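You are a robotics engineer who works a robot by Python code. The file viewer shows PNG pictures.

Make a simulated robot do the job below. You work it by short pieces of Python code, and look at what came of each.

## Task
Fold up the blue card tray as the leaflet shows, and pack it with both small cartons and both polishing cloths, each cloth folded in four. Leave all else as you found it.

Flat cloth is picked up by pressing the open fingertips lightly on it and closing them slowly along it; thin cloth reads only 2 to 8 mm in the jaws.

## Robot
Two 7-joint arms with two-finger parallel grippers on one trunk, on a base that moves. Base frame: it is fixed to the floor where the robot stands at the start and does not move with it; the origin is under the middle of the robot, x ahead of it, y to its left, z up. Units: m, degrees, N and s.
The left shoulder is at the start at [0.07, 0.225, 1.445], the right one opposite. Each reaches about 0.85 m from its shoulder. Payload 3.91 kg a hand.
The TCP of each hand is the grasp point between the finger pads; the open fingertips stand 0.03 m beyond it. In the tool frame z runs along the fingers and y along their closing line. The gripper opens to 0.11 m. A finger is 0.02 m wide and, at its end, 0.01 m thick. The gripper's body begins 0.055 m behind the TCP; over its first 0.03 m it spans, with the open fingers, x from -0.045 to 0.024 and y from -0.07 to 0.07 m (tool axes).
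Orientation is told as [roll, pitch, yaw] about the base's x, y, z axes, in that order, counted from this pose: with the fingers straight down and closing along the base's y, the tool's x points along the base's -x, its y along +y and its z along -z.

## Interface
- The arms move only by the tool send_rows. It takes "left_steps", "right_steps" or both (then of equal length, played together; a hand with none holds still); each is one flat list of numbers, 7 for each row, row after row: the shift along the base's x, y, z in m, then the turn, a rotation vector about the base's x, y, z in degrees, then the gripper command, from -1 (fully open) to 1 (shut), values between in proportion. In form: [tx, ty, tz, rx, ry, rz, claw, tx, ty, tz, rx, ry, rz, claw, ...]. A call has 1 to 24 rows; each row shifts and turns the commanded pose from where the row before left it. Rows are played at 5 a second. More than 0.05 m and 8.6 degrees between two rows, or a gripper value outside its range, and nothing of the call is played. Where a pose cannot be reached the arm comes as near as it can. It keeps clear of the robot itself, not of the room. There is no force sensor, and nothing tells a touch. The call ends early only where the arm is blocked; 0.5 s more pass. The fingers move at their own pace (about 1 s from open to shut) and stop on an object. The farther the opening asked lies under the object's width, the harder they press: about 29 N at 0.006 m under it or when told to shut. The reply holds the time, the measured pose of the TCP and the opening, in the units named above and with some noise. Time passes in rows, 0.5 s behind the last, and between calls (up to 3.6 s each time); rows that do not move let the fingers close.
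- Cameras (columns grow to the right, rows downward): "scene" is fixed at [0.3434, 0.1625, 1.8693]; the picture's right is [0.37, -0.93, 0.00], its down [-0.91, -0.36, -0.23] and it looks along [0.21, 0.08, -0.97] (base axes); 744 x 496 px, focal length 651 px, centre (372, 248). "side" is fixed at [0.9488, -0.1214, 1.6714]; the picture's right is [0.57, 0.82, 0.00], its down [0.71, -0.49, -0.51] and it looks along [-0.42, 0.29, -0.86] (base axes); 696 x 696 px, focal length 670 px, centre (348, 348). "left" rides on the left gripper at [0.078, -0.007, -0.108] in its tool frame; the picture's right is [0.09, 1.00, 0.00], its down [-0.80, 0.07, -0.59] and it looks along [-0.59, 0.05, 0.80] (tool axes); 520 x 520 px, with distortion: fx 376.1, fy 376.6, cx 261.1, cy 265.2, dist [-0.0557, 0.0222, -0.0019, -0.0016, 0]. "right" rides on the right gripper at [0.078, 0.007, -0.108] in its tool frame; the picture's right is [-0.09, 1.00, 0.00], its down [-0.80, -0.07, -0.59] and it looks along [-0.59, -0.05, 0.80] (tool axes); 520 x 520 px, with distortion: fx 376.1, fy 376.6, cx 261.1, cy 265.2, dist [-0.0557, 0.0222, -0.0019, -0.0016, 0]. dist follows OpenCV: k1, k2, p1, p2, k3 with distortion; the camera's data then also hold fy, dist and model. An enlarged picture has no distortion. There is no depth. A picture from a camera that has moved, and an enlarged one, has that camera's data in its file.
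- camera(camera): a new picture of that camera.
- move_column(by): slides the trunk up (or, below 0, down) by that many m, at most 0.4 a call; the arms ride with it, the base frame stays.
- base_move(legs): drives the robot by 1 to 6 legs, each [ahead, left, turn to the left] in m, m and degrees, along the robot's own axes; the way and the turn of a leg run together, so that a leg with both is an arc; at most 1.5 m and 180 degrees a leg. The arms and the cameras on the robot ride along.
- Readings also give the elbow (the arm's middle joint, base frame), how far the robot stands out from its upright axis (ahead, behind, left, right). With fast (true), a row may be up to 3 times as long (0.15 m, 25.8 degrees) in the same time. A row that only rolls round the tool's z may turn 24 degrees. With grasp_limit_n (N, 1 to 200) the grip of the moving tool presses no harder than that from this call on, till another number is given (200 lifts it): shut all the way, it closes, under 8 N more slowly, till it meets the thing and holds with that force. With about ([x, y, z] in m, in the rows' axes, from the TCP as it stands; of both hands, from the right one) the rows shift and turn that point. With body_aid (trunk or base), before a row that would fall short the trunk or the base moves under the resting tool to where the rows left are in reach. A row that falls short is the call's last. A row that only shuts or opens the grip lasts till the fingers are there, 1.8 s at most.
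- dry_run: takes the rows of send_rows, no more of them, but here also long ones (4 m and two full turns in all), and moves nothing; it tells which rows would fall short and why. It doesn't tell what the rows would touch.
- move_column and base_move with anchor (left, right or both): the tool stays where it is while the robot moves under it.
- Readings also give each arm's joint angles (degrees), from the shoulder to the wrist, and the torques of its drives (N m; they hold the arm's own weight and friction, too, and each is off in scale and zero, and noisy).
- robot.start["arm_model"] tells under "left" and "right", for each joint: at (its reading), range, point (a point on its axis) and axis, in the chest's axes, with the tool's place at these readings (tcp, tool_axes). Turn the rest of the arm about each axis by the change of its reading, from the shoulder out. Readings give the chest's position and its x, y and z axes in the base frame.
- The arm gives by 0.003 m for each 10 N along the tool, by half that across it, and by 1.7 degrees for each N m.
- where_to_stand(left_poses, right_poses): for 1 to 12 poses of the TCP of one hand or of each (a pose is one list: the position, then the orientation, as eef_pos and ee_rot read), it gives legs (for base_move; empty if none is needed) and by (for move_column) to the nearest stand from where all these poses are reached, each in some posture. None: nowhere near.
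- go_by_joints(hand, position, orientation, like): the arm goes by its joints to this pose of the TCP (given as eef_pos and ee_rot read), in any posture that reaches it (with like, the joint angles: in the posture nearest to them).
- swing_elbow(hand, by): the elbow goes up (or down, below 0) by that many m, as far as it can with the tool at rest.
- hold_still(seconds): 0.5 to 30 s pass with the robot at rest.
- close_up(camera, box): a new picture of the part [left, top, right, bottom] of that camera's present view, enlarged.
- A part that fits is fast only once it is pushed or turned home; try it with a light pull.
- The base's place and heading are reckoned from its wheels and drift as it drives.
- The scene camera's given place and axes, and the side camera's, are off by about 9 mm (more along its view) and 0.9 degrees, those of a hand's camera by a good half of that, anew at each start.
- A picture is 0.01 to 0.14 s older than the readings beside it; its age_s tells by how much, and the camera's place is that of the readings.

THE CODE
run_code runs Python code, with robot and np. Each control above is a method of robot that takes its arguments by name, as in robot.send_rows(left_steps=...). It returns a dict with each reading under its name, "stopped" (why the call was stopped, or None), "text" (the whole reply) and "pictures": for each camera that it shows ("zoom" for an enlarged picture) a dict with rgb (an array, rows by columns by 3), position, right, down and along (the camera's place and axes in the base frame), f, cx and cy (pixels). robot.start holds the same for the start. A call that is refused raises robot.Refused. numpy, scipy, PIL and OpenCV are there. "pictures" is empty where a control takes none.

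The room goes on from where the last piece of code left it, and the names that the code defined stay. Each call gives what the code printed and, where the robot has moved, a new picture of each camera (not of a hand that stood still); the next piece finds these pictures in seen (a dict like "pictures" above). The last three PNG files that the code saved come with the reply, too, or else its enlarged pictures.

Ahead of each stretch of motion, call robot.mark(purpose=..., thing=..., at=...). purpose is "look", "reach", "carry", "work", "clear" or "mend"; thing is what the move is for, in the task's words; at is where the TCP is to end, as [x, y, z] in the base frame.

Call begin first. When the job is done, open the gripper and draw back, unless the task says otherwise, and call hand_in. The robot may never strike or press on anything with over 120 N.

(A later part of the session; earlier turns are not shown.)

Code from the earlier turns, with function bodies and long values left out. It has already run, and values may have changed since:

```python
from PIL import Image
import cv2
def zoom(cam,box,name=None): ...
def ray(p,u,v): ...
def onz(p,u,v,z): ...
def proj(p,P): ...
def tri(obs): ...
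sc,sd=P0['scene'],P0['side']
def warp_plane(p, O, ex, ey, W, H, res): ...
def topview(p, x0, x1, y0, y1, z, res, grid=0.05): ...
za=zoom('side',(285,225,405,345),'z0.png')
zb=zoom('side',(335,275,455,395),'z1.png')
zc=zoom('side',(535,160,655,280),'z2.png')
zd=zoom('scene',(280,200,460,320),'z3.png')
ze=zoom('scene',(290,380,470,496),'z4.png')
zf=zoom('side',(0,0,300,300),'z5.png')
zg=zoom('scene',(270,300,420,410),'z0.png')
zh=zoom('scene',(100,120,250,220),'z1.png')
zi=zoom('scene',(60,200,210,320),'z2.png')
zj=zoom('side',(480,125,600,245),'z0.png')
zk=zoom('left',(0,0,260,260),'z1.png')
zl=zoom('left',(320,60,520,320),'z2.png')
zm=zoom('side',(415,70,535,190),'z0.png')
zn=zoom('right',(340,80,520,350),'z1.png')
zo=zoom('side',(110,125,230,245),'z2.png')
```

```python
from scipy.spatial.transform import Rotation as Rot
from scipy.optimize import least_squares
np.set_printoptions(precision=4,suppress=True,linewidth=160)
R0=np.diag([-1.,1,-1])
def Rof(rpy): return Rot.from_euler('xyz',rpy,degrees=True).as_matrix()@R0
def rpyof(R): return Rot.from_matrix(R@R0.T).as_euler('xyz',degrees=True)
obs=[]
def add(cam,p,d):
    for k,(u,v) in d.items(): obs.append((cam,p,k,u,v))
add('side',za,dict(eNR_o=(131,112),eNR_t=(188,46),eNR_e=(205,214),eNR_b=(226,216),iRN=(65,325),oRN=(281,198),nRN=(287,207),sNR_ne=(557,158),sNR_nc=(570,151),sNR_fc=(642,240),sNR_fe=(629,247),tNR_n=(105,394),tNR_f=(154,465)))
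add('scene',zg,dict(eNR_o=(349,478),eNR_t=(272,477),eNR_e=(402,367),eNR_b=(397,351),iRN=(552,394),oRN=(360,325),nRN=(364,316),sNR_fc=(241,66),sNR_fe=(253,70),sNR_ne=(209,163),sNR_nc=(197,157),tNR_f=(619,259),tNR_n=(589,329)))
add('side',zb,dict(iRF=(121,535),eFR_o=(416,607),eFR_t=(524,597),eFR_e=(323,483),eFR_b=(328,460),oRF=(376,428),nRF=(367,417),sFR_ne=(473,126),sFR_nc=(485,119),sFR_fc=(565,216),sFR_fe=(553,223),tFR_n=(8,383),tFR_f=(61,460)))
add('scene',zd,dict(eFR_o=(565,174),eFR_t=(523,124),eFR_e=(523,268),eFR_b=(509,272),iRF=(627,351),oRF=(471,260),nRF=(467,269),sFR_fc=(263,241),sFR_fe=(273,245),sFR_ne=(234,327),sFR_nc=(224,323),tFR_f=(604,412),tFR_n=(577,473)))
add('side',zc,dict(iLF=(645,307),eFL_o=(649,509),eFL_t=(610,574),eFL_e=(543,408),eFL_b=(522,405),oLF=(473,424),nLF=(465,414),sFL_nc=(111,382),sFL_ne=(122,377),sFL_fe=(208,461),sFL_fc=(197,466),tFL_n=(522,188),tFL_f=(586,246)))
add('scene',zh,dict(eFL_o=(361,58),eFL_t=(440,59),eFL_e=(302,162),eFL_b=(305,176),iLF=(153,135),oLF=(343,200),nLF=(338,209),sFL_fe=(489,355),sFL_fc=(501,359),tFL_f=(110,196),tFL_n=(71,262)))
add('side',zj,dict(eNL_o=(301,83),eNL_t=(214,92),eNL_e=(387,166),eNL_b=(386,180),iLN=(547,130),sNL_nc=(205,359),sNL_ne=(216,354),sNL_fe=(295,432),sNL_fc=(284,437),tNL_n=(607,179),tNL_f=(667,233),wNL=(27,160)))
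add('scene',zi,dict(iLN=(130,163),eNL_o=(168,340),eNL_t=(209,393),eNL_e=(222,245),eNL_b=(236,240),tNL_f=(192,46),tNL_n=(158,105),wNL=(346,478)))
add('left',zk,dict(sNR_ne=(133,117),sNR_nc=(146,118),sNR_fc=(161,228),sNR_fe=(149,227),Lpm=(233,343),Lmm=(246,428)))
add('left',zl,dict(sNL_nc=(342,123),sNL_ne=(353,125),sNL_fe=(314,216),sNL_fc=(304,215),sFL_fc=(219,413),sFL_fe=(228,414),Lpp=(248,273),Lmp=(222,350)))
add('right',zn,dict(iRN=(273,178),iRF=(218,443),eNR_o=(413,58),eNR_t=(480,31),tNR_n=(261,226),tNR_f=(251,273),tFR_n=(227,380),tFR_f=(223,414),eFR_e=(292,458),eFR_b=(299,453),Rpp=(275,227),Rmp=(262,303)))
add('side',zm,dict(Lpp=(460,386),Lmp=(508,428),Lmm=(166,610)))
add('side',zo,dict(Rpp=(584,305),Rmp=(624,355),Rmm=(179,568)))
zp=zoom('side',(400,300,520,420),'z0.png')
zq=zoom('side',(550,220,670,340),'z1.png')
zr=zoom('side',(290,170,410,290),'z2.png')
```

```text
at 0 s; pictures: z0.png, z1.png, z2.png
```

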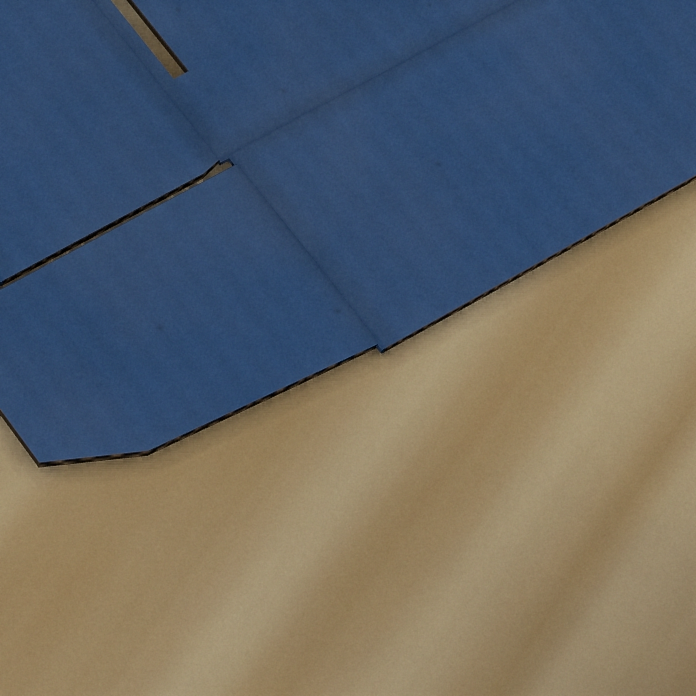

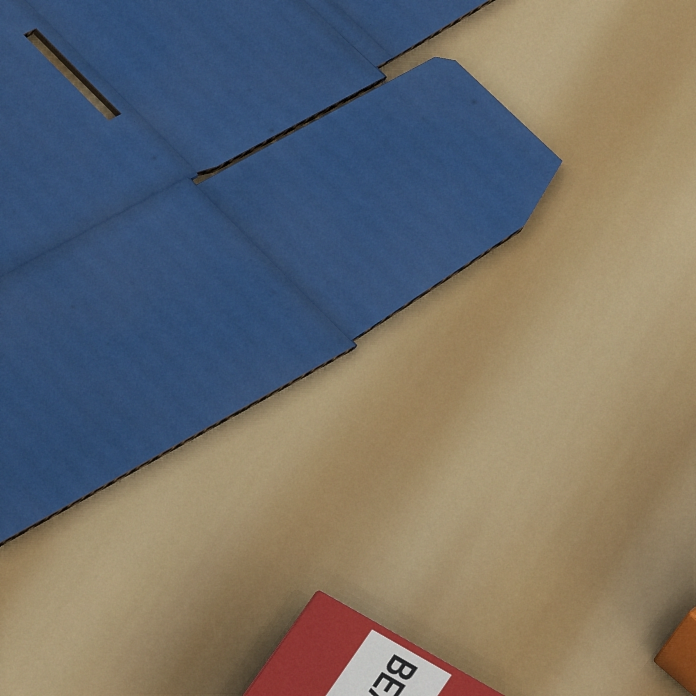

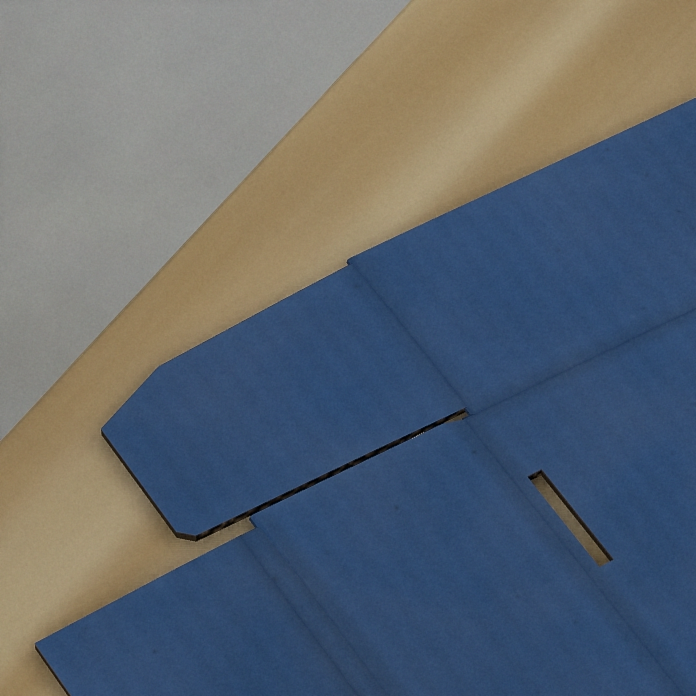

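```python
add('side',zp,dict(wFR=(382,349)));add('scene',zd,dict(wFR=(379,42)))
add('side',zq,dict(wFL=(357,345)));add('scene',zh,dict(wFL=(616,120)))
add('side',zr,dict(wNR=(347,260)));add('scene',zg,dict(wNR=(92,411)))
S=robot.start
def corr(p,c):
    # c: 6 params in the camera's own axes: shift(right,down,along), rotvec
    A=np.stack([p['right'],p['down'],p['along']],1)
    U,_,Vt=np.linalg.svd(A);A=U@Vt
    A2=A@Rot.from_rotvec(c[3:]).as_matrix()
    q=dict(p);q['position']=np.array(p['position'])+A@c[:3];q['right'],q['down'],q['along']=A2.T
    return q
cams=['scene','side','left','right']
def fingerpt(k,hw,tz,gy):
    h='left' if k[0]=='L' else 'right'
    sx=1 if k[1]=='p' else -1; sy=1 if k[2]=='p' else -1
    return np.array(S[h+'_eef_pos'])+Rof(S[h+'_ee_rot'])@np.array([sx*hw,sy*gy,tz])
isf=lambda k:k[0] in 'LR' and len(k)==3
names=sorted({o[2] for o in obs if not isf(o[2])})
X0=[]
for n in names:
    oo=[(p,u,v) for c,p,k,u,v in obs if k==n]
    X0.append(tri(oo)[0] if len(oo)>1 else onz(*oo[0],0.803))
def res(x):
    C={c:x[6*i:6*i+6] for i,c in enumerate(cams)}
    hw,tz,gy,zb_=x[24:28]; X=dict(zip(names,x[28:].reshape(-1,3)))
    r=[];cache={}
    for c,p,k,u,v in obs:
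        if id(p) not in cache: cache[id(p)]=corr(p,C[c])
        P=fingerpt(k,hw,tz,gy) if isf(k) else X[k]
        r+=list((proj(cache[id(p)],P)[0]-[u+.5,v+.5])/(3 if isf(k) else 1.2))
    for c in cams:
        s=1 if c in('scene','side') else .6
        r+=list(C[c][:3]/(np.array([.005,.005,.008])*s))+list(C[c][3:]/np.radians(.55*s))
    r+=[(hw-.01)/.001,(tz-.03)/.001,(gy-.055)/.001]
    r+=[(X[n][2]-zb_)/.0002 for n in names if n[0]=='s']
    r+=[(X[n][2]-zb_)/.05 for n in names]
    return np.array(r)
x0=np.r_[np.zeros(24),.01,.03,.055,.803,np.array(X0).ravel()]
sol=least_squares(res,x0,loss='soft_l1',x_scale=0.001)
x=sol.x
CAL={c:x[6*i:6*i+6] for i,c in enumerate(cams)}
for c in cams: print(c,CAL[c][:3],np.degrees(CAL[c][3:]))
print(x[24:28], 'rms',np.sqrt(np.mean(sol.fun[:2*len(obs)]**2)))
cov=np.linalg.inv(sol.jac.T@sol.jac); print('sd',np.sqrt(np.diag(cov))[24:31])
XB=dict(zip(names,x[28:].reshape(-1,3)))
ctr=np.mean([XB[n] for n in names if n[0]=='s'],0)
ul=np.mean([XB[n] for n in names if n[0]=='s' and n[2]=='L'],0)-np.mean([XB[n] for n in names if n[0]=='s' and n[2]=='R'],0)
ang=np.degrees(np.arctan2(-ul[0],ul[1]));print(ctr,ang)
Rb=Rot.from_euler('z',ang,degrees=True).as_matrix()
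for n in names: print(n,np.round((Rb.T@(XB[n]-ctr))*1000,1))
for o,e in zip(obs,sol.fun[:2*len(obs)].reshape(-1,2)):
    if np.abs(e).max()>1.5: print(o[0],o[2],e)
```

```text
scene [-0.001  -0.0038 -0.002 ] [ 0.3402 -0.4912 -0.2031]
side [-0.0018 -0.0054 -0.002 ] [ 0.3363 -0.4598  0.2546]
left [0.0027 0.0058 0.0039] [ 0.1643 -0.0533 -0.4269]
right [-0.0015 -0.0036  0.    ] [-0.0545 -0.0747 -0.2721]
[0.0096 0.0301 0.0559 0.8212] rms 0.3672225488066915
sd [0.0002 0.001  0.0003 0.0013 0.0009 0.0013 0.0017]
[0.4811 0.4404 0.8212] -3.4122792201365058
eFL_b [100.1 229.   -0.3]
eFL_e [104.3 232.5   0.4]
eFL_o [146.8 232.7  -0. ]
eFL_t [158.2 207.3  -0. ]
eFR_b [  99.9 -228.9   -0. ]
eFR_e [ 104.3 -233.2   -1. ]
eFR_o [ 146.3 -232.6   -1. ]
eFR_t [ 158.1 -208.4   -0.4]
eNL_b [-100.   228.9   -0.3]
eNL_e [-104.2  232.7    0.1]
eNL_o [-146.5  232.7    0.4]
eNL_t [-157.8  207.3    0.1]
eNR_b [-100.4 -228.6   -0.4]
eNR_e [-104.7 -232.7   -1.4]
eNR_o [-146.8 -232.5   -1.1]
eNR_t [-157.8 -207.9    1. ]
iLF [ 91.  284.8  -0.4]
iLN [-90.5 284.3   0.4]
iRF [  90.7 -284.6   -1.1]
iRN [ -90.9 -284.4   -0.7]
nLF [ 94.3 212.5   0.1]
nRF [  94.1 -213.1   -0.6]
nRN [ -94.4 -212.6   -0.4]
oLF [ 98.  212.7  -0.6]
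oRF [  98.  -213.    -0.4]
oRN [ -97.7 -212.7   -0.1]
sFL_fc [ 69.9 135.1   0.1]
sFL_fe [ 69.7 139.4   0. ]
sFL_nc [ 32.9 135.   -0. ]
sFL_ne [ 33.1 138.8  -0. ]
sFR_fc [  69.7 -134.8   -0. ]
sFR_fe [  69.9 -138.9   -0. ]
sFR_nc [  33.  -135.3   -0. ]
sFR_ne [  33.2 -139.4   -0. ]
sNL_fc [-33.1 135.2   0. ]
sNL_fe [-33.1 139.3  -0. ]
sNL_nc [-69.7 134.8   0. ]
sNL_ne [-69.7 139.1  -0. ]
sNR_fc [ -33.3 -134.7   -0. ]
sNR_fe [ -33.  -139.1    0. ]
sNR_nc [ -69.9 -134.9   -0. ]
sNR_ne [ -69.7 -139.5   -0. ]
tFL_f [ 64.8 286.6  -0. ]
tFL_n [ 38.1 286.5   0.1]
tFR_f [  64.5 -286.4   -0.3]
tFR_n [  37.8 -286.6   -0.3]
tNL_f [-37.7 286.5   0.2]
tNL_n [-64.9 286.6  -0.1]
tNR_f [ -38.  -286.3   -0.2]
tNR_n [ -65.  -286.4   -0.2]
wFL [164.6 141.2  -1.1]
wFR [ 164.6 -141.1   -0.2]
wNL [-164.5  140.4   -0.3]
wNR [-164.6 -141.1   -0.3]
right eFR_b [1.5777 0.1934]
at 0 s; pictures: none, as the robot has not moved
```

```python
def C(cam,p): return corr(p,CAL[cam])
def Z(cam,box,name=None): return C(cam,zoom(cam,box,name))
scC,sdC=C('scene',sc),C('side',sd)
ZT=0.8185
c1=onz(scC,36.5,417,ZT); c2=onz(scC,87,12,ZT); e1=onz(scC,744,426.5,ZT); e2=onz(scC,744,16.5,ZT)
print('corners',c1,c2,e1,e2, onz(C('side',zm),170,63,ZT))
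for a,b in[(c1,e1),(c2,e2),(c1,c2)]: print(np.degrees(np.arctan2(*(b-a)[1::-1])),np.linalg.norm(b-a))
print('sign low corner',tri([(C('scene',ze),153,231),(C('side',zf),609,12)]))
print('post',onz(C('scene',ze),390,192,ZT),onz(C('side',zf),618,630,ZT),onz(sdC,88,461,ZT))
print('leaf',tri([(scC,418,39),(sdC,617,366)]))
z1=Z('scene',(200,35,335,145),'z0.png')
z2=Z('side',(570,285,696,411),'z1.png')
z3=Z('scene',(600,10,744,360),'z2.png')
```

```text
corners [0.1282 0.6546 0.8185] [0.7968 0.9147 0.8185] [ 0.5255 -0.3785  0.8185] [ 1.226  -0.2009  0.8185] [0.1282 0.6557 0.8185]
-68.96518222749273 1.1068441202487573
-68.95624891444494 1.1952461262076504
21.253507221161748 0.7174010887145051
sign low corner (array([0.3037, 0.1985, 1.23  ]), array([0.0007, 0.0007]))
post [0.3235 0.1433 0.8185] [0.3286 0.1333 0.8185] [ 0.4664 -0.2306  0.8185]
leaf (array([0.8199, 0.2928, 1.0696]), array([0.0009, 0.0009]))
at 0 s; pictures: z0.png, z1.png, z2.png
```

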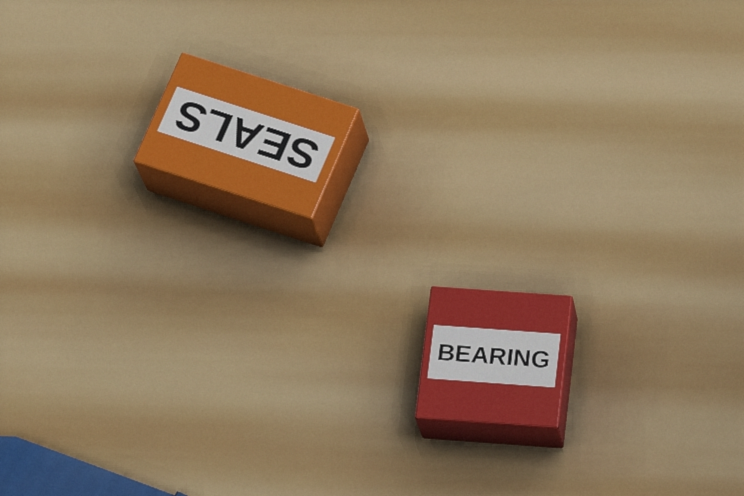

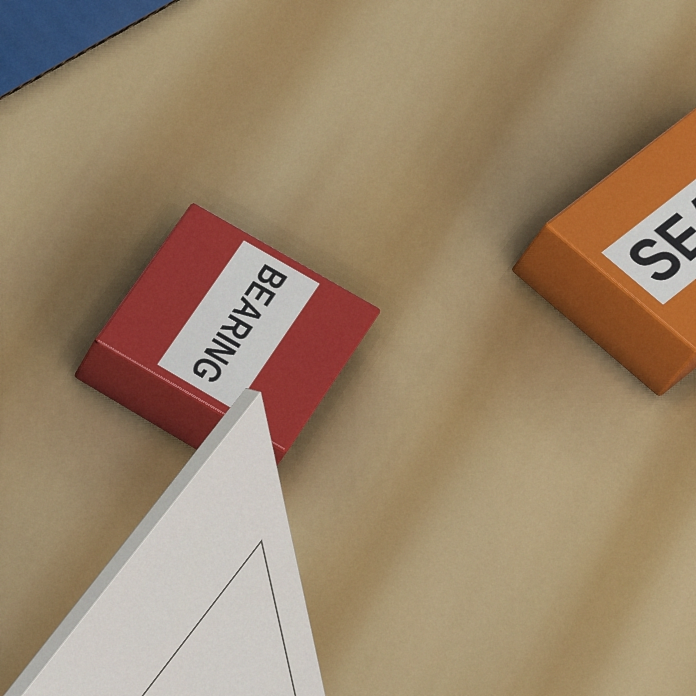

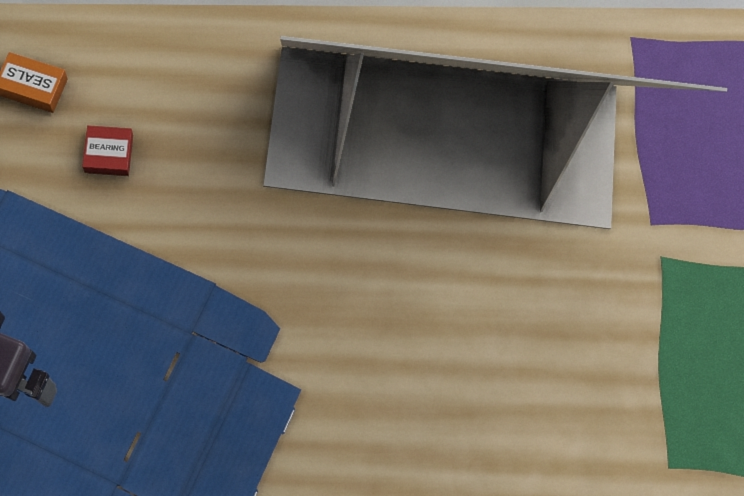

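```python
TH=21.04
Rt=Rot.from_euler('z',TH,degrees=True).as_matrix(); Ot=np.array([0.1282,0.655,0])
toT=lambda P:(np.array(P)-Ot)@Rt
frT=lambda Q:np.array(Q)@Rt.T+Ot
print('red top corners')
for a,b in [((416,419),(193,204)),((565,428),(96,340)),((431,287),(380,311))]:
    X,e=tri([(z1,*a),(z2,*b)]);print(X,e,toT(X))
print('red bottom',tri([(z1,563,447),(z2,75,376)]))
print('orange top',tri([(z1,313,219),(z2,549,222)]),'bottom',tri([(z1,322,246),(z2,513,269)]),tri([(z1,369,140),(z2,659,395)]))
print('blank ctr',toT(ctr))
for n in ['iRN','iRF','iLN','iLF','eNR_o','eNL_o','eFL_o','eFR_o']: print(n,toT(XB[n]))
print('posts',toT([0.31,0.135,1]),toT([0.455,-0.235,1]),'sign end',toT([0.3037,0.1985,1.23]))
for nm,uv in dict(g_nl=(690,340),g_fl=(686,192),p_nl=(678,168),p_fl=(665,37),st_nl=(405,141),st_nr=(650,170),st_fl=(417,45)).items(): print(nm,toT(onz(scC,*uv,ZT)))
print('robot',toT([0,0,0]))
```

```text
red top corners
[0.7094 0.4928 0.8373] [0. 0.] [ 0.4842 -0.36    0.8373]
[0.7259 0.4383 0.8406] [0.0006 0.0006] [ 0.4801 -0.4168  0.8406]
[0.7614 0.5093 0.837 ] [0.0002 0.0002] [ 0.5387 -0.3633  0.837 ]
red bottom (array([0.7256, 0.4408, 0.8195]), array([0.0003, 0.0003]))
orange top (array([0.7687, 0.5613, 0.8433]), array([0.0003, 0.0003])) bottom (array([0.7687, 0.5619, 0.8195]), array([0.0002, 0.0002])) (array([0.8177, 0.5637, 0.8192]), array([0., 0.]))
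blank ctr [ 0.2523 -0.327   0.8212]
iRN [ 0.0518 -0.5483  0.8205]
iRF [ 0.2171 -0.6236  0.8201]
iLN [ 0.2876 -0.0308  0.8216]
iLF [ 0.453  -0.1054  0.8208]
eNR_o [ 0.0225 -0.4779  0.8201]
eNL_o [ 0.2153 -0.0545  0.8216]
eFL_o [ 0.4823 -0.1759  0.8212]
eFR_o [ 0.2892 -0.5993  0.8202]
posts [-0.017  -0.5506  1.    ] [-0.0145 -0.948   1.    ] sign end [-0.0001 -0.4891  1.23  ]
g_nl [ 0.1328 -1.0369  0.8185]
g_fl [ 0.3823 -1.0552  0.8185]
p_nl [ 0.4252 -1.0459  0.8185]
p_fl [ 0.6748 -1.0466  0.8185]
st_nl [ 0.4702 -0.5795  0.8185]
st_nr [ 0.4212 -0.9979  0.8185]
st_fl [ 0.6551 -0.6009  0.8185]
robot [-0.3548 -0.5653  0.    ]
at 0 s; pictures: none, as the robot has not moved
```

```python
AM=robot.start['arm_model']
def fk(h,q,chain=False):
    m=AM[h];R=np.eye(3);t=np.zeros(3);pts=[]
    for i in range(7):
        a=np.array(m['axis'][i]);a=a/np.linalg.norm(a);p=np.array(m['point'][i])
        pts.append(R@p+t)
        Ri=Rot.from_rotvec(a*np.radians(q[i]-m['at'][i])).as_matrix()
        t=R@(p-Ri@p)+t;R=R@Ri
    P=R@np.array(m['tcp'])+t;A=R@np.array(m['tool_axes']).T
    return (P,A,np.array(pts)) if chain else (P,A)
def ik(h,P,A,q0=None,w=0.0005):
    m=AM[h];lo,hi=np.array(m['range']).T
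    q0=np.array(m['at'] if q0 is None else q0,float)
    def f(q):
        p,a=fk(h,q);return np.r_[(p-P)*10,Rot.from_matrix(a@A.T).as_rotvec(),w*np.radians(q-q0)]
    s=least_squares(f,np.clip(q0,lo+3.1,hi-3.1),bounds=(lo+3,hi-3),x_scale=50,max_nfev=60)
    return s.x,np.linalg.norm(s.fun[:3])/10,np.degrees(np.linalg.norm(s.fun[3:6]))
for dz in (0,-0.1,-0.2,-0.3):
    print('trunk',dz)
    for y in (0.225,0.07,-0.05):
        out=[]
        for x in (0.3,0.4,0.5,0.55,0.6,0.65,0.7):
            q,e,er=ik('left',np.array([x,y,0.85-1.4448-dz]),R0)
            out.append('%.2f:%s'%(x,'ok(j4 %d,j6 %d)'%(q[3],q[5]) if e<.002 and er<1 else 'no'))
        print('  y',y,' '.join(out))
```

```text
trunk 0
  y 0.225 0.30:ok(j4 97,j6 -72) 0.40:ok(j4 82,j6 -76) 0.50:ok(j4 59,j6 -73) 0.55:ok(j4 41,j6 -68) 0.60:no 0.65:no 0.70:no
  y 0.07 0.30:ok(j4 91,j6 -75) 0.40:ok(j4 75,j6 -76) 0.50:ok(j4 50,j6 -71) 0.55:ok(j4 28,j6 -64) 0.60:no 0.65:no 0.70:no
  y -0.05 0.30:ok(j4 77,j6 -76) 0.40:ok(j4 59,j6 -73) 0.50:ok(j4 24,j6 -62) 0.55:no 0.60:no 0.65:no 0.70:no
trunk -0.1
  y 0.225 0.30:ok(j4 116,j6 -88) 0.40:ok(j4 101,j6 -92) 0.50:ok(j4 80,j6 -90) 0.55:ok(j4 67,j6 -88) 0.60:ok(j4 50,j6 -82) 0.65:ok(j4 16,j6 -69) 0.70:no
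  y 0.07 0.30:ok(j4 109,j6 -90) 0.40:ok(j4 94,j6 -92) 0.50:ok(j4 73,j6 -89) 0.55:ok(j4 59,j6 -85) 0.60:ok(j4 40,j6 -79) 0.65:no 0.70:no
  y -0.05 0.30:ok(j4 96,j6 -92) 0.40:ok(j4 80,j6 -90) 0.50:ok(j4 58,j6 -85) 0.55:ok(j4 39,j6 -79) 0.60:no 0.65:no 0.70:no
trunk -0.2
  y 0.225 0.30:ok(j4 131,j6 -104) 0.40:ok(j4 114,j6 -108) 0.50:ok(j4 94,j6 -106) 0.55:ok(j4 81,j6 -103) 0.60:ok(j4 67,j6 -99) 0.65:ok(j4 48,j6 -92) 0.70:no
  y 0.07 0.30:ok(j4 124,j6 -107) 0.40:ok(j4 108,j6 -108) 0.50:ok(j4 87,j6 -105) 0.55:ok(j4 75,j6 -101) 0.60:ok(j4 59,j6 -96) 0.65:ok(j4 37,j6 -88) 0.70:no
  y -0.05 0.30:ok(j4 110,j6 -108) 0.40:ok(j4 94,j6 -106) 0.50:ok(j4 73,j6 -101) 0.55:ok(j4 58,j6 -96) 0.60:ok(j4 40,j6 -89) 0.65:no 0.70:no
trunk -0.3
  y 0.225 0.30:no 0.40:no 0.50:no 0.55:no 0.60:no 0.65:ok(j4 59,j6 -106) 0.70:ok(j4 34,j6 -96)
  y 0.07 0.30:no 0.40:no 0.50:no 0.55:no 0.60:ok(j4 69,j6 -110) 0.65:ok(j4 50,j6 -103) 0.70:ok(j4 12,j6 -86)
  y -0.05 0.30:no 0.40:no 0.50:no 0.55:ok(j4 69,j6 -110) 0.60:no 0.65:no 0.70:no
at 0 s; pictures: none, as the robot has not moved
```

```python
ZT=0.819
im=sd['rgb'].copy()
tgt=frT([-0.30,-0.14,0]);print(tgt)
for cx,cy in [(0,0),(-0.12,0),tgt[:2]]:
    for z,col in((0,(255,0,0)),(0.3,(255,160,0)),(1.0,(0,255,0))):
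        a=np.linspace(0,2*np.pi,60);P=np.c_[cx+.3*np.cos(a),cy+.3*np.sin(a),a*0+z]
        cv2.polylines(im,[proj(sdC,P).astype(np.int32)],True,col,1)
Image.fromarray(im).save('t1.png')
Image.fromarray(topview(sdC,-1.5,0.8,-1.0,1.8,0,0.003,0.2)).save('t2.png')
Image.fromarray(topview(scC,-0.6,1.7,-1.0,1.8,0,0.003,0.2)).save('t3.png')
```

```text
[-0.1015  0.4166  0.    ]
at 0 s; pictures: t1.png, t2.png, t3.png
```

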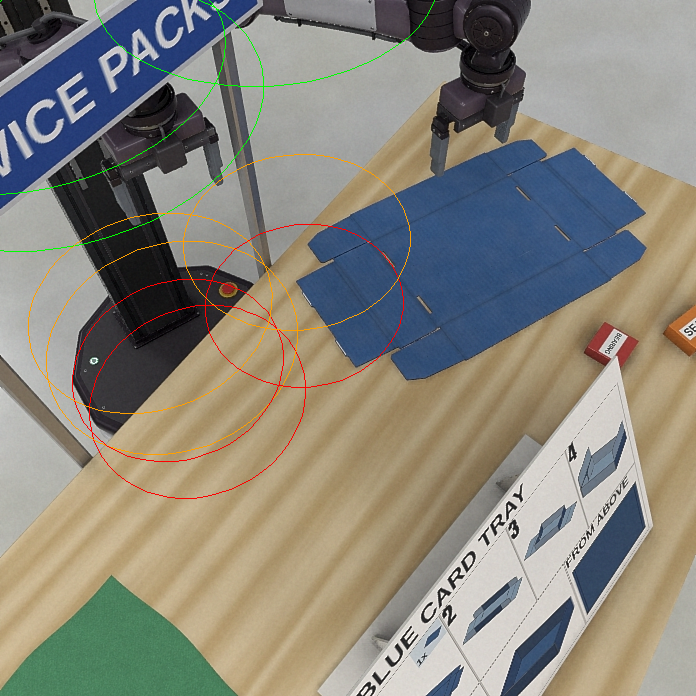

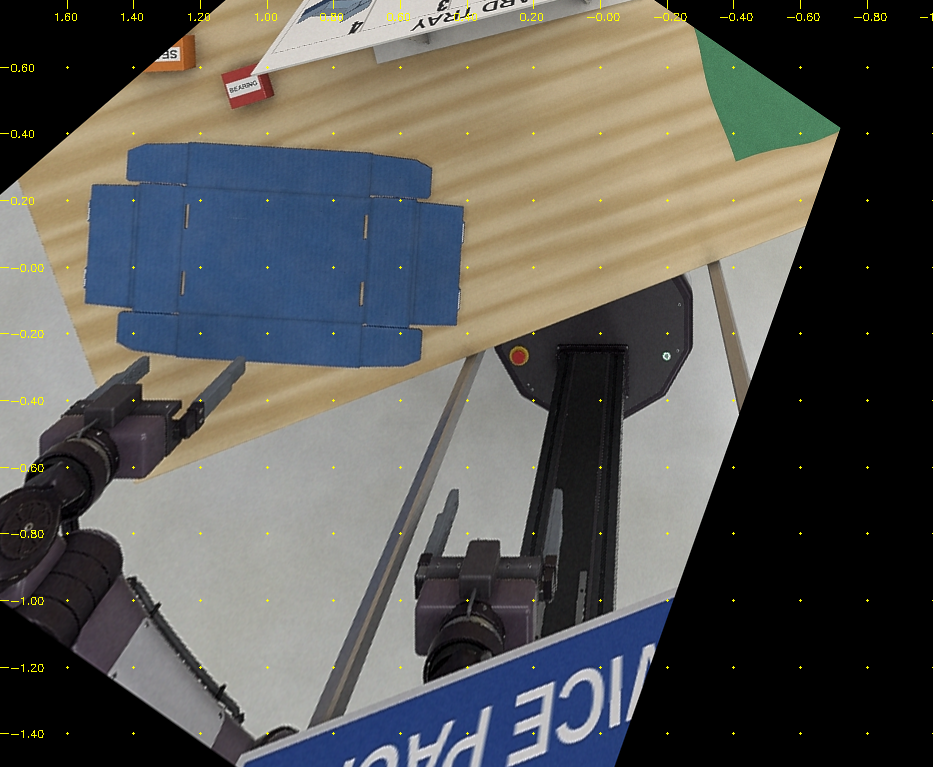

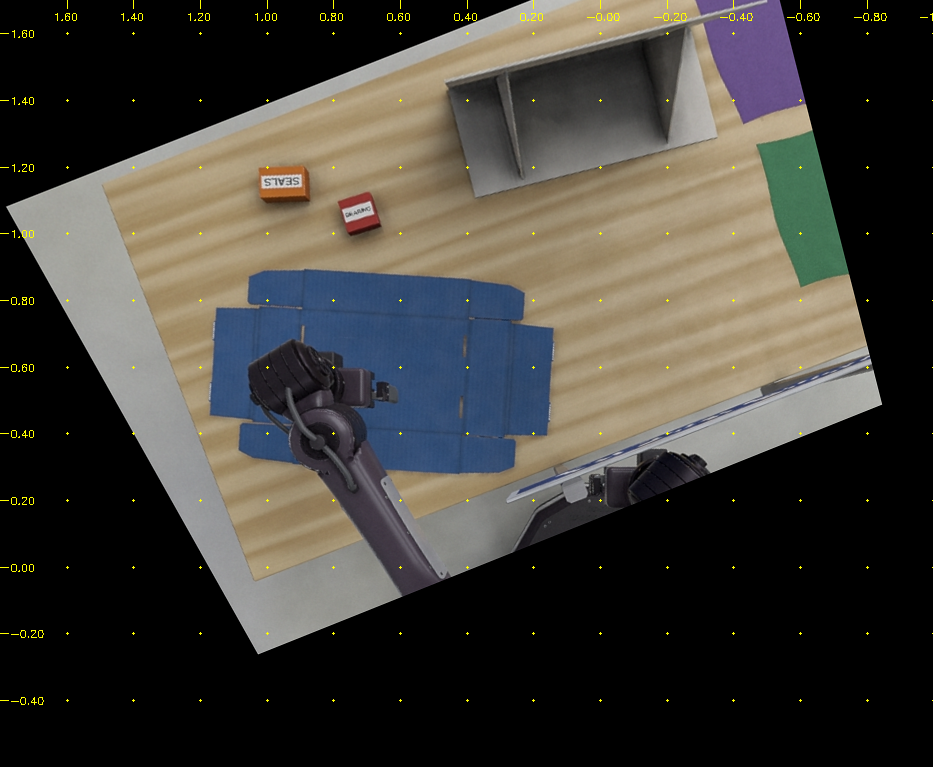

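```python
def show(r,keys=('t','stopped','left_eef_pos','left_ee_rot','left_finger_gap','right_eef_pos','right_ee_rot','right_finger_gap')):
    print({k:r.get(k) for k in keys})
robot.mark(purpose='reach',thing='blue card tray',at=[0.42,0.39,0.95])
r=robot.base_move(legs=[[-0.12,0,0],[0.034,0.3976,20.94]])
print(r['text']);last=r
print(toT([*r['robot x, y, heading'][:2],0]))
```

```text
t: 4.3
left_eef_pos: [0.072, 0.9671, 1.0025]
left_ee_rot: [-0.1, 0.1, 21.1]
left_finger_gap: 0.11
left_joint angles: [6.0, 3.6, 31.1, 93.3, 0.1, -100.3, -31.4]
left_joint torques: [8.89, 5.37, 0.11, 7.87, 0.08, -0.11, 0.05]
left_elbow: [-0.148, 0.681, 1.15]
right_eef_pos: [0.1049, 0.5456, 1.0507]
right_ee_rot: [-0.2, 0.1, 21.1]
right_finger_gap: 0.11
right_joint angles: [-1.5, 3.1, -49.2, 112.2, 2.6, -108.9, 46.9]
right_joint torques: [3.98, -5.45, 0.7, 7.34, -0.15, 0.0, 0.06]
right_elbow: [-0.015, 0.217, 1.144]
trunk travel left (down, up): [-0.94, 0.0]
robot x, y, heading: [-0.1669, 0.4004, 20.9]
stands out: [0.48, 0.26, 0.51, 0.3]
chest position: [-0.1641, 0.4045, 1.4448]
chest axes: [[0.9328, 0.3603, -0.0027], [-0.3603, 0.9328, -0.0018], [0.0018, 0.0026, 1.0]]
[-0.3668 -0.1317  0.    ]
at 4 s; pictures: scene, right, left, side
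```

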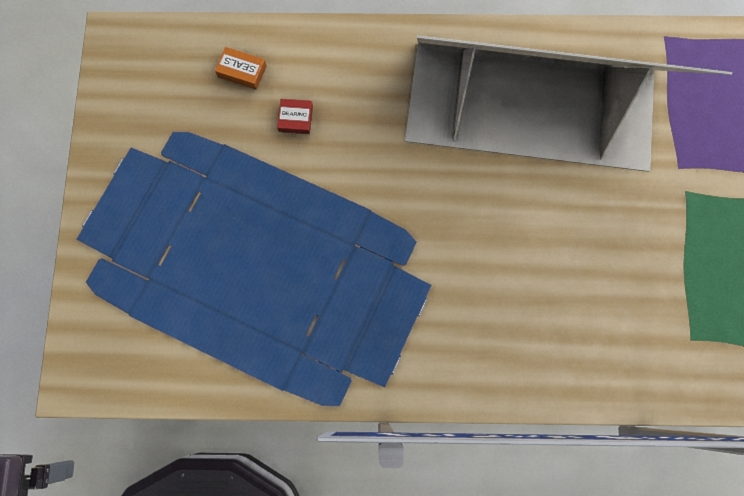

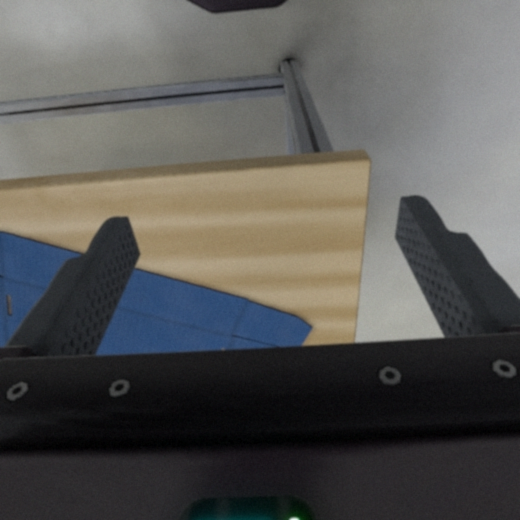

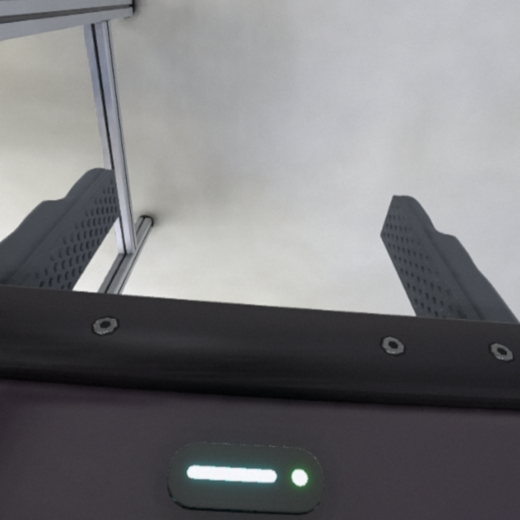

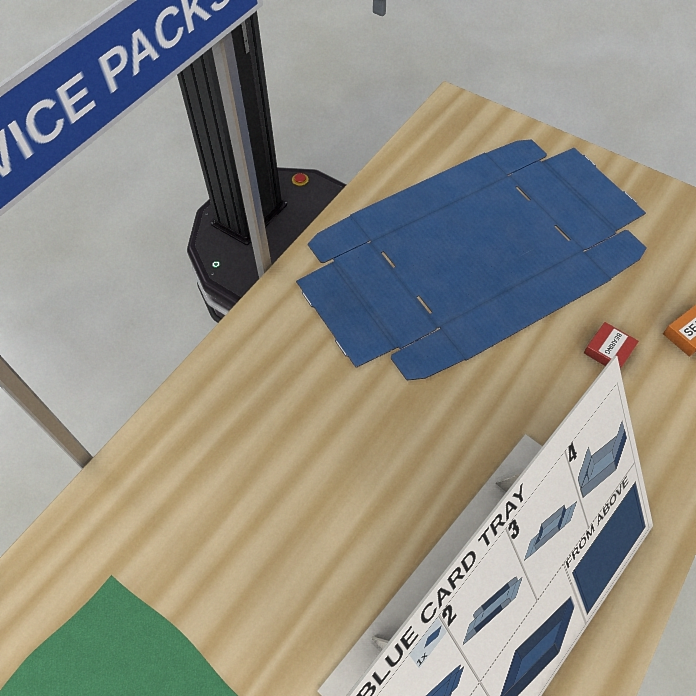

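```python
pr=C('right',seen['right'])
print('foot',toT(onz(pr,288,60,0.0)),toT(onz(pr,288,60,0.04)),'corner',toT(onz(pr,370,160,ZT)),'base front',toT(onz(pr,245,10,0.25)))
foot=toT(onz(pr,288,60,0.04))
assert foot[0]>-0.005
r=robot.base_move(legs=[[0.072,-0.005,0]]);show(r)
r=robot.move_column(by=-0.17);print(r['text']);last=r
print(toT([*r['robot x, y, heading'][:2],0]))
```

```text
foot [ 0.0157 -0.0333  0.    ] [ 0.0103 -0.0352  0.04  ] corner [-0.0066  0.0005  0.819 ] base front [-0.1167 -0.1277  0.25  ]
{'t': 6.0, 'stopped': None, 'left_eef_pos': [0.1422, 0.9886, 1.0025], 'left_ee_rot': [-0.1, 0.1, 21.1], 'left_finger_gap': 0.11, 'right_eef_pos': [0.1754, 0.5669, 1.0505], 'right_ee_rot': [-0.1, 0.2, 21.1], 'right_finger_gap': 0.11}
t: 8.7
left_eef_pos: [0.1406, 0.9878, 0.8338]
left_ee_rot: [-0.1, 0.1, 21.1]
left_finger_gap: 0.11
left_joint angles: [6.1, 3.8, 31.0, 93.3, 0.6, -100.3, -31.8]
left_joint torques: [9.19, 5.37, 0.04, 7.45, 0.01, 0.06, 0.02]
left_elbow: [-0.079, 0.702, 0.98]
right_eef_pos: [0.174, 0.5661, 0.8814]
right_ee_rot: [-0.1, 0.1, 21.1]
right_finger_gap: 0.11
right_joint angles: [-1.5, 3.1, -49.2, 112.2, 2.6, -108.9, 46.8]
right_joint torques: [4.12, -5.57, 0.55, 6.82, -0.16, 0.03, 0.08]
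right_elbow: [0.054, 0.238, 0.975]
trunk travel left (down, up): [-0.77, 0.17]
robot x, y, heading: [-0.0956, 0.4217, 21.4]
stands out: [0.48, 0.26, 0.51, 0.3]
chest position: [-0.0953, 0.4243, 1.2752]
chest axes: [[0.9325, 0.3611, -0.0023], [-0.3611, 0.9325, -0.0013], [0.0017, 0.002, 1.0]]
[-0.2926 -0.1374  0.    ]
at 9 s; pictures: scene, right, left, side
```

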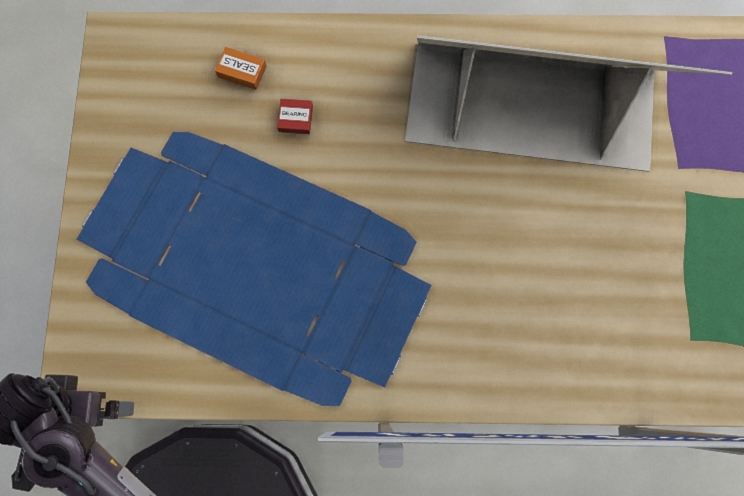

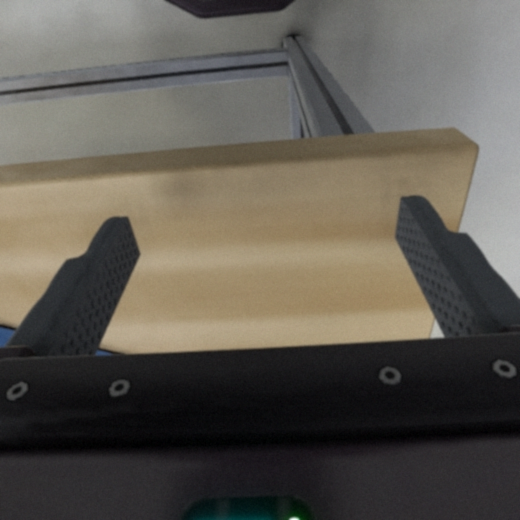

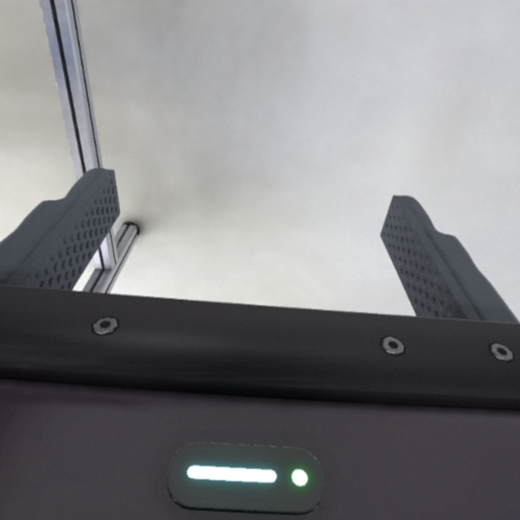

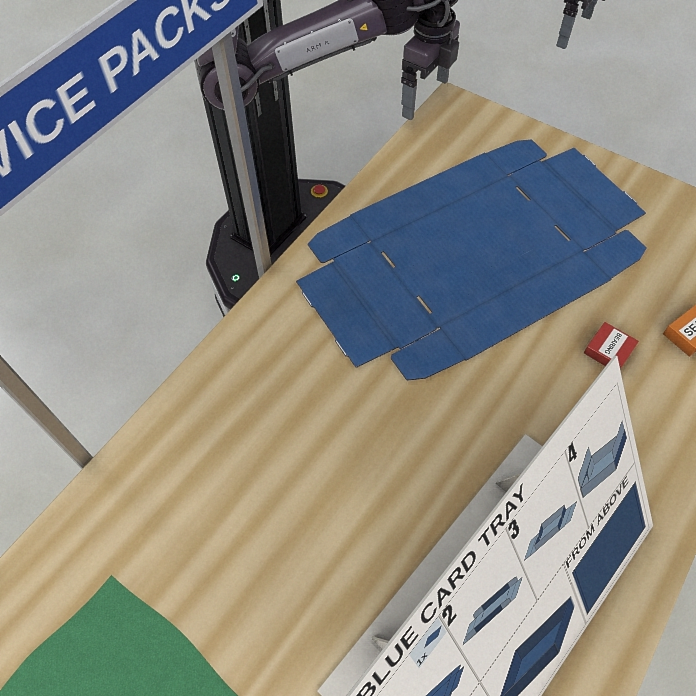

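```python
def tippts(r,h,gap=None):
    g=(r[h+'_finger_gap'] if gap is None else gap)/2+0.0008
    return {(sx,sy):np.array(r[h+'_eef_pos'])+Rof(r[h+'_ee_rot'])@np.array([sx*.0096,sy*g,.03]) for sx in(1,-1) for sy in (1,-1)}
def marked(p,pts,name,col=(255,0,0)):
    im=p['rgb'].copy()
    for uv in proj(p,pts):
        if np.all(np.abs(uv)<5000): cv2.drawMarker(im,tuple(int(round(a-.5)) for a in uv),col,cv2.MARKER_CROSS,7,1)
    Image.fromarray(im).save(name)
d1=Z('side',(370,20,486,136));d2=Z('scene',(40,365,164,448));d3=Z('side',(520,0,636,116))
for p,h,n in((d1,'right','z0.png'),(d2,'right','z1.png'),(d3,'left','z2.png')):
    t=tippts(last,h);marked(p,list(t.values()),n);print(h,{k:proj(p,v)[0].round(1) for k,v in t.items()})
```

```text
right {(1, 1): array([388.3, 353.9]), (1, -1): array([198.2, 555.1]), (-1, 1): array([441.5, 376.5]), (-1, -1): array([252.6, 579.5])}
right {(1, 1): array([ 84.8, 310.4]), (1, -1): array([520.3, 315.8]), (-1, 1): array([ 94.2, 233. ]), (-1, -1): array([527.8, 238.2])}
left {(1, 1): array([351.2,  91.9]), (1, -1): array([214.1, 254.9]), (-1, 1): array([401.3, 110.2]), (-1, -1): array([265.4, 274.5])}
at 9 s; pictures: z0.png, z1.png, z2.png
```

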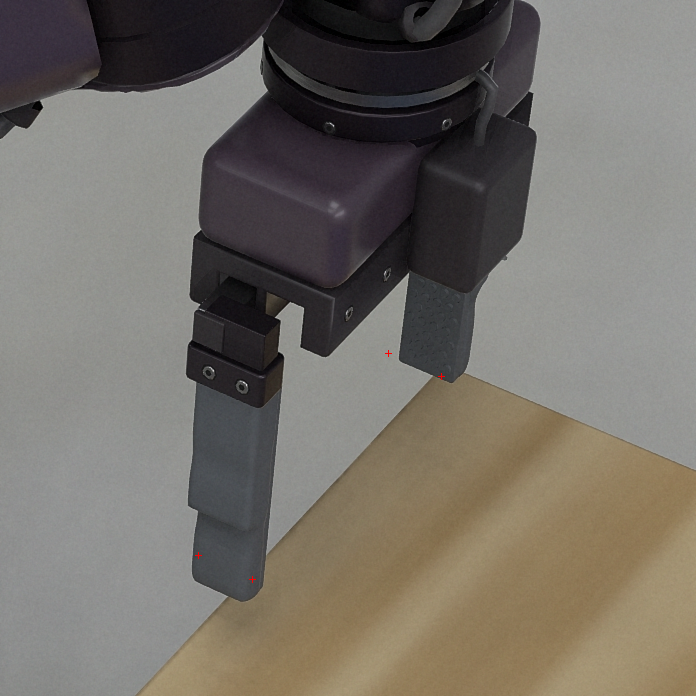

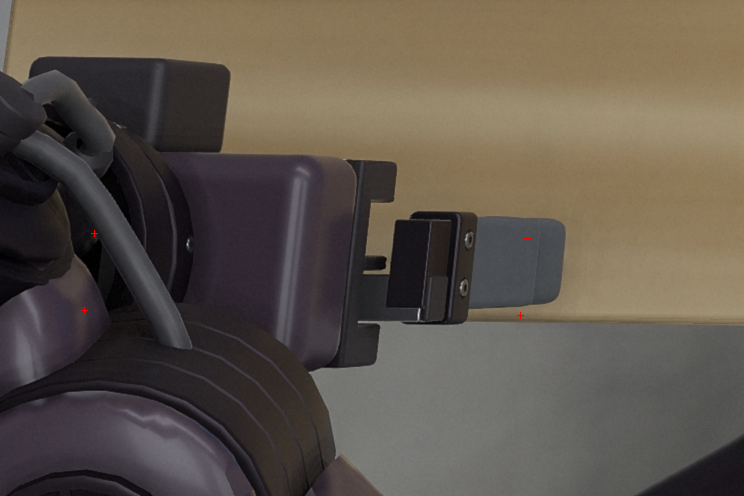

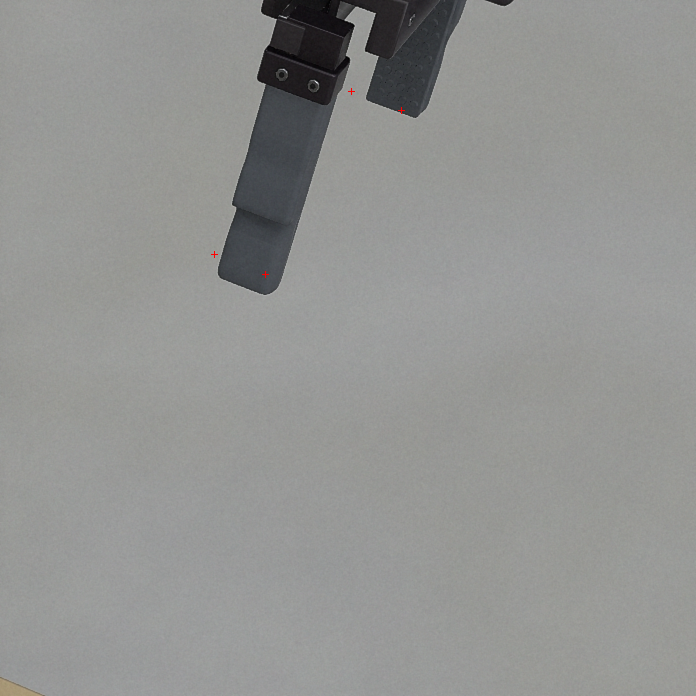

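```python
Rz=lambda a:Rot.from_euler('z',a,degrees=True).as_matrix()
Rx=lambda a:Rot.from_euler('x',a,degrees=True).as_matrix()
Ry=lambda a:Rot.from_euler('y',a,degrees=True).as_matrix()
tr,tl=tippts(last,'right'),tippts(last,'left')
oo=[(d1,tr[1,1],400,361),(d1,tr[-1,1],452,383),(d1,tr[-1,-1],263,586),(d3,tl[1,1],367,99),(d3,tl[-1,1],417,117),(d3,tl[-1,-1],279,283)]
c0=np.array([0.17,0.57,0])
def f(x):
    T=lambda P:Rz(x[2])@(P-c0)+c0+np.array([x[0],x[1],0])
    return np.r_[np.concatenate([proj(p,T(P))[0]-[u,v] for p,P,u,v in oo]),proj(d2,T(tr[-1,-1]))[0,1]-224,proj(d2,T(tr[1,-1]))[0,1]-302]
s=least_squares(f,[0,0,0.]);print(s.x,s.fun.round(1))
# told -> table frame : Q = FR@P+Ft
FR=Rt.T@Rz(s.x[2]); Ft=Rt.T@(c0+np.array([s.x[0],s.x[1],0])-Rz(s.x[2])@c0-Ot)
def meas(h,r=None):
    r=r or last
    return FR@np.array(r[h+'_eef_pos'])+Ft, FR@Rof(r[h+'_ee_rot'])
def camT(cam,p):
    q=corr(p,CAL[cam]); R,t=((Rt.T,-Rt.T@Ot) if cam in('scene','side') else (FR,Ft))
    q['position']=R@q['position']+t
    for k in('right','down','along'): q[k]=R@q[k]
    return q
def ZT_(cam,box,name=None): return camT(cam,zoom(cam,box,name))
def pic(cam): return camT(cam,robot.camera(camera=cam)['pictures'][cam])
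def zat(cam,P,half,name=None):
    p=camT(cam,robot.camera(camera=cam)['pictures'][cam]);u,v=proj(p,P)[0];Hh,W=p['rgb'].shape[:2]
    hw=half*W/Hh; u=np.clip(u,hw,W-hw);v=np.clip(v,half,Hh-half)
    return ZT_(cam,[int(u-hw),int(v-half),int(u+hw),int(v+half)],name)
g_of=lambda gap:float(np.clip(1-2*gap/0.11,-1,1))
CMD={h:[*meas(h),0.11] for h in('left','right')}
def interp(a,b,n,ease=False):
    out=[];rv=Rot.from_matrix(b[1]@a[1].T).as_rotvec()
    for i in range(1,n+1):
        s=i/n
        if ease: s=0.5*s+0.5*(3*s*s-2*s**3)
        out.append([a[0]+(b[0]-a[0])*s,Rot.from_rotvec(rv*s).as_matrix()@a[1],a[2]+(b[2]-a[2])*s])
    return out
def path(h,wps,start=None):
    # wps: (P,R,gap[,max step m]) ; None keeps
    cur=start or CMD[h];out=[]
    for w in wps:
        b=[cur[0] if w[0] is None else np.array(w[0],float),cur[1] if w[1] is None else w[1],cur[2] if w[2] is None else w[2]]
        st=w[3] if len(w)>3 else 0.04
        a=np.degrees(Rot.from_matrix(b[1]@cur[1].T).magnitude())
        n=max(1,int(np.ceil(max(np.linalg.norm(b[0]-cur[0])/st,a/8.0)-1e-6)))
        out+=interp(cur,b,n);cur=b
    return out
def torows(start,ps):
    rows=[];cur=start
    for p in ps:
        rows+=list(FR.T@(p[0]-cur[0]))+list(np.degrees(FR.T@Rot.from_matrix(p[1]@cur[1].T).as_rotvec()))+[g_of(p[2])];cur=p
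    return [float(v) for v in rows]
def pad(L,R):
    if L and R:
        n=max(len(L),len(R));L=L+[L[-1]]*(n-len(L));R=R+[R[-1]]*(n-len(R))
    return L,R
def dry(L=None,R=None):
    L,R=pad(L,R);n=len(L or R);idx=np.unique(np.linspace(0,n-1,min(n,24)).round().astype(int));kw={}
    if L: kw['left_steps']=torows(CMD['left'],[L[i] for i in idx])
    if R: kw['right_steps']=torows(CMD['right'],[R[i] for i in idx])
    print(robot.dry_run(**kw)['text'])
def report():
    for h in('left','right'):
        P,A=meas(h);e=np.degrees(Rot.from_matrix(A@CMD[h][1].T).as_rotvec())
        print(h,'pos',P,'err mm',((P-CMD[h][0])*1000).round(1),'rot err',e.round(1),'gap',last[h+'_finger_gap'],'q',last[h+'_joint angles'],'tq',last[h+'_joint torques'],'elbow',(FR@np.array(last[h+'_elbow'])+Ft).round(3))
def play(L=None,R=None,quiet=False,**k):
    global last
    L,R=pad(L,R);n=len(L or R);m=int(np.ceil(n/24));sz=int(np.ceil(n/m))
    for i in range(0,n,sz):
        kw=dict(k)
        if L: kw['left_steps']=torows(CMD['left'],L[i:i+sz])
        if R: kw['right_steps']=torows(CMD['right'],R[i:i+sz])
        last=robot.send_rows(**kw)
        if L: CMD['left']=list(L[i:i+sz][-1])
        if R: CMD['right']=list(R[i:i+sz][-1])
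        if last['stopped']:
            print('STOPPED',last['stopped']);print(last['text']);report();raise RuntimeError('stopped')
    if not quiet: print('t',last['t']);report()
def mark(purpose,thing,Q): robot.mark(purpose=purpose,thing=thing,at=[float(v) for v in FR.T@(np.array(Q)-Ft)])
report()
bc=toT(ctr);ba=ang-TH;print(bc,ba)
Ph=bc+Rz(ba)@np.array([0,-0.06,0]);Ph[2]=0.822+0.03+0.012
Rp=path('right',[(CMD['right'][0]*0.5+Ph*0.5+[0,0,0.02],Rz(ba/2)@R0,0.11),(Ph,Rz(ba)@R0,0.11)])
dry(R=Rp)
```

```text
[ 0.0039  0.0009 -0.3061] [-0.8 -1.3  0.4 -0.4 -1.  -0.6 -0.4  0.6 -0.3  1.1  0.5 -0.6 -0.5 -1.1]
left pos [0.1372 0.305  0.8338] err mm [0. 0. 0.] rot err [0. 0. 0.] gap 0.11 q [6.1, 3.8, 31.0, 93.3, 0.6, -100.3, -31.8] tq [9.19, 5.37, 0.04, 7.45, 0.01, 0.06, 0.02] elbow [-0.171  0.119  0.98 ]
right pos [ 0.0148 -0.1     0.8814] err mm [0. 0. 0.] rot err [0. 0. 0.] gap 0.11 q [-1.5, 3.1, -49.2, 112.2, 2.6, -108.9, 46.8] tq [4.12, -5.57, 0.55, 6.82, -0.16, 0.03, 0.08] elbow [-0.216 -0.362  0.975]
[ 0.2523 -0.327   0.8212] -24.452279220136504
every row is in reach
at 9 s; pictures: scene, side
```

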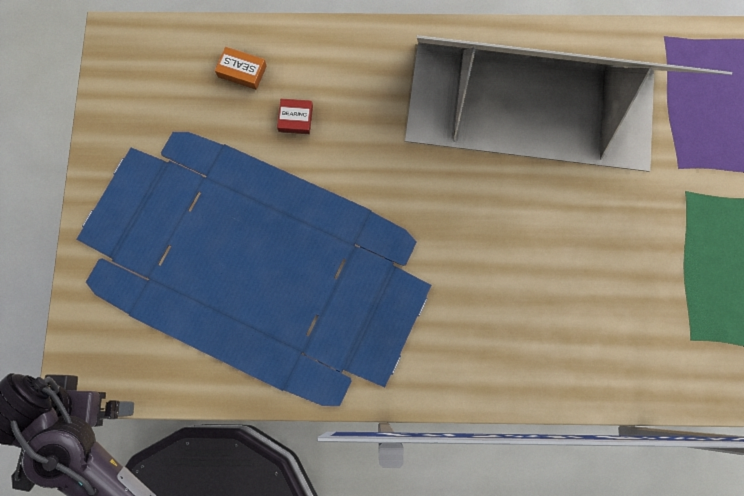

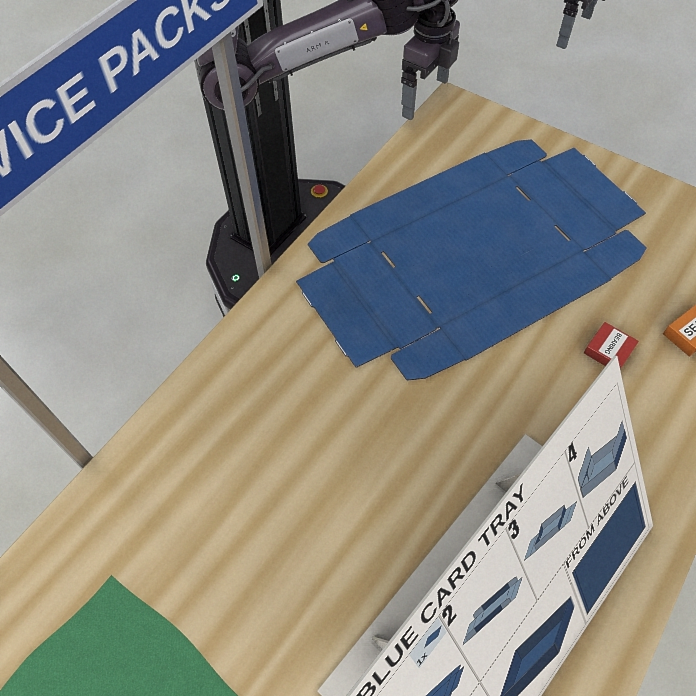

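```python
Ph[2]=0.822+0.03+0.005
Rp=path('right',[(CMD['right'][0]*0.45+Ph*0.55+[0,0,0.015],Rz(ba/2)@R0,0.11,0.025),(Ph+[0,0,0.01],Rz(ba)@R0,0.11,0.025),(Ph,None,None,0.005)])
Lp=path('left',[([0.10,0.24,0.895],Rz(-30)@R0,0.09),([0.03,0.03,0.90],Rz(-90)@R0,0.06)])
dry(Lp,Rp)
mark('reach','blue card tray',Ph)
play(Lp,Rp)
```

```text
every row is in reach
t 13.1
left pos [0.0299 0.0297 0.9002] err mm [-0.1 -0.3  0.2] rot err [-0.   0.1  0.1] gap 0.0601 q [-22.1, -7.6, -3.2, 130.7, -24.3, -110.4, -66.8] tq [3.44, -2.11, -0.83, 7.02, 0.02, -0.01, 0.04] elbow [-0.314  0.049  0.993]
right pos [ 0.2274 -0.3821  0.8565] err mm [-0.1 -0.5 -0.5] rot err [-0.1  0.   0.1] gap 0.11 q [14.0, -0.7, 5.5, 88.7, -9.7, -102.6, 28.5] tq [11.83, -0.3, -0.03, 7.23, -0.14, -0.08, 0.11] elbow [-0.13  -0.359  0.989]
at 13 s; pictures: scene, right, left, side
```

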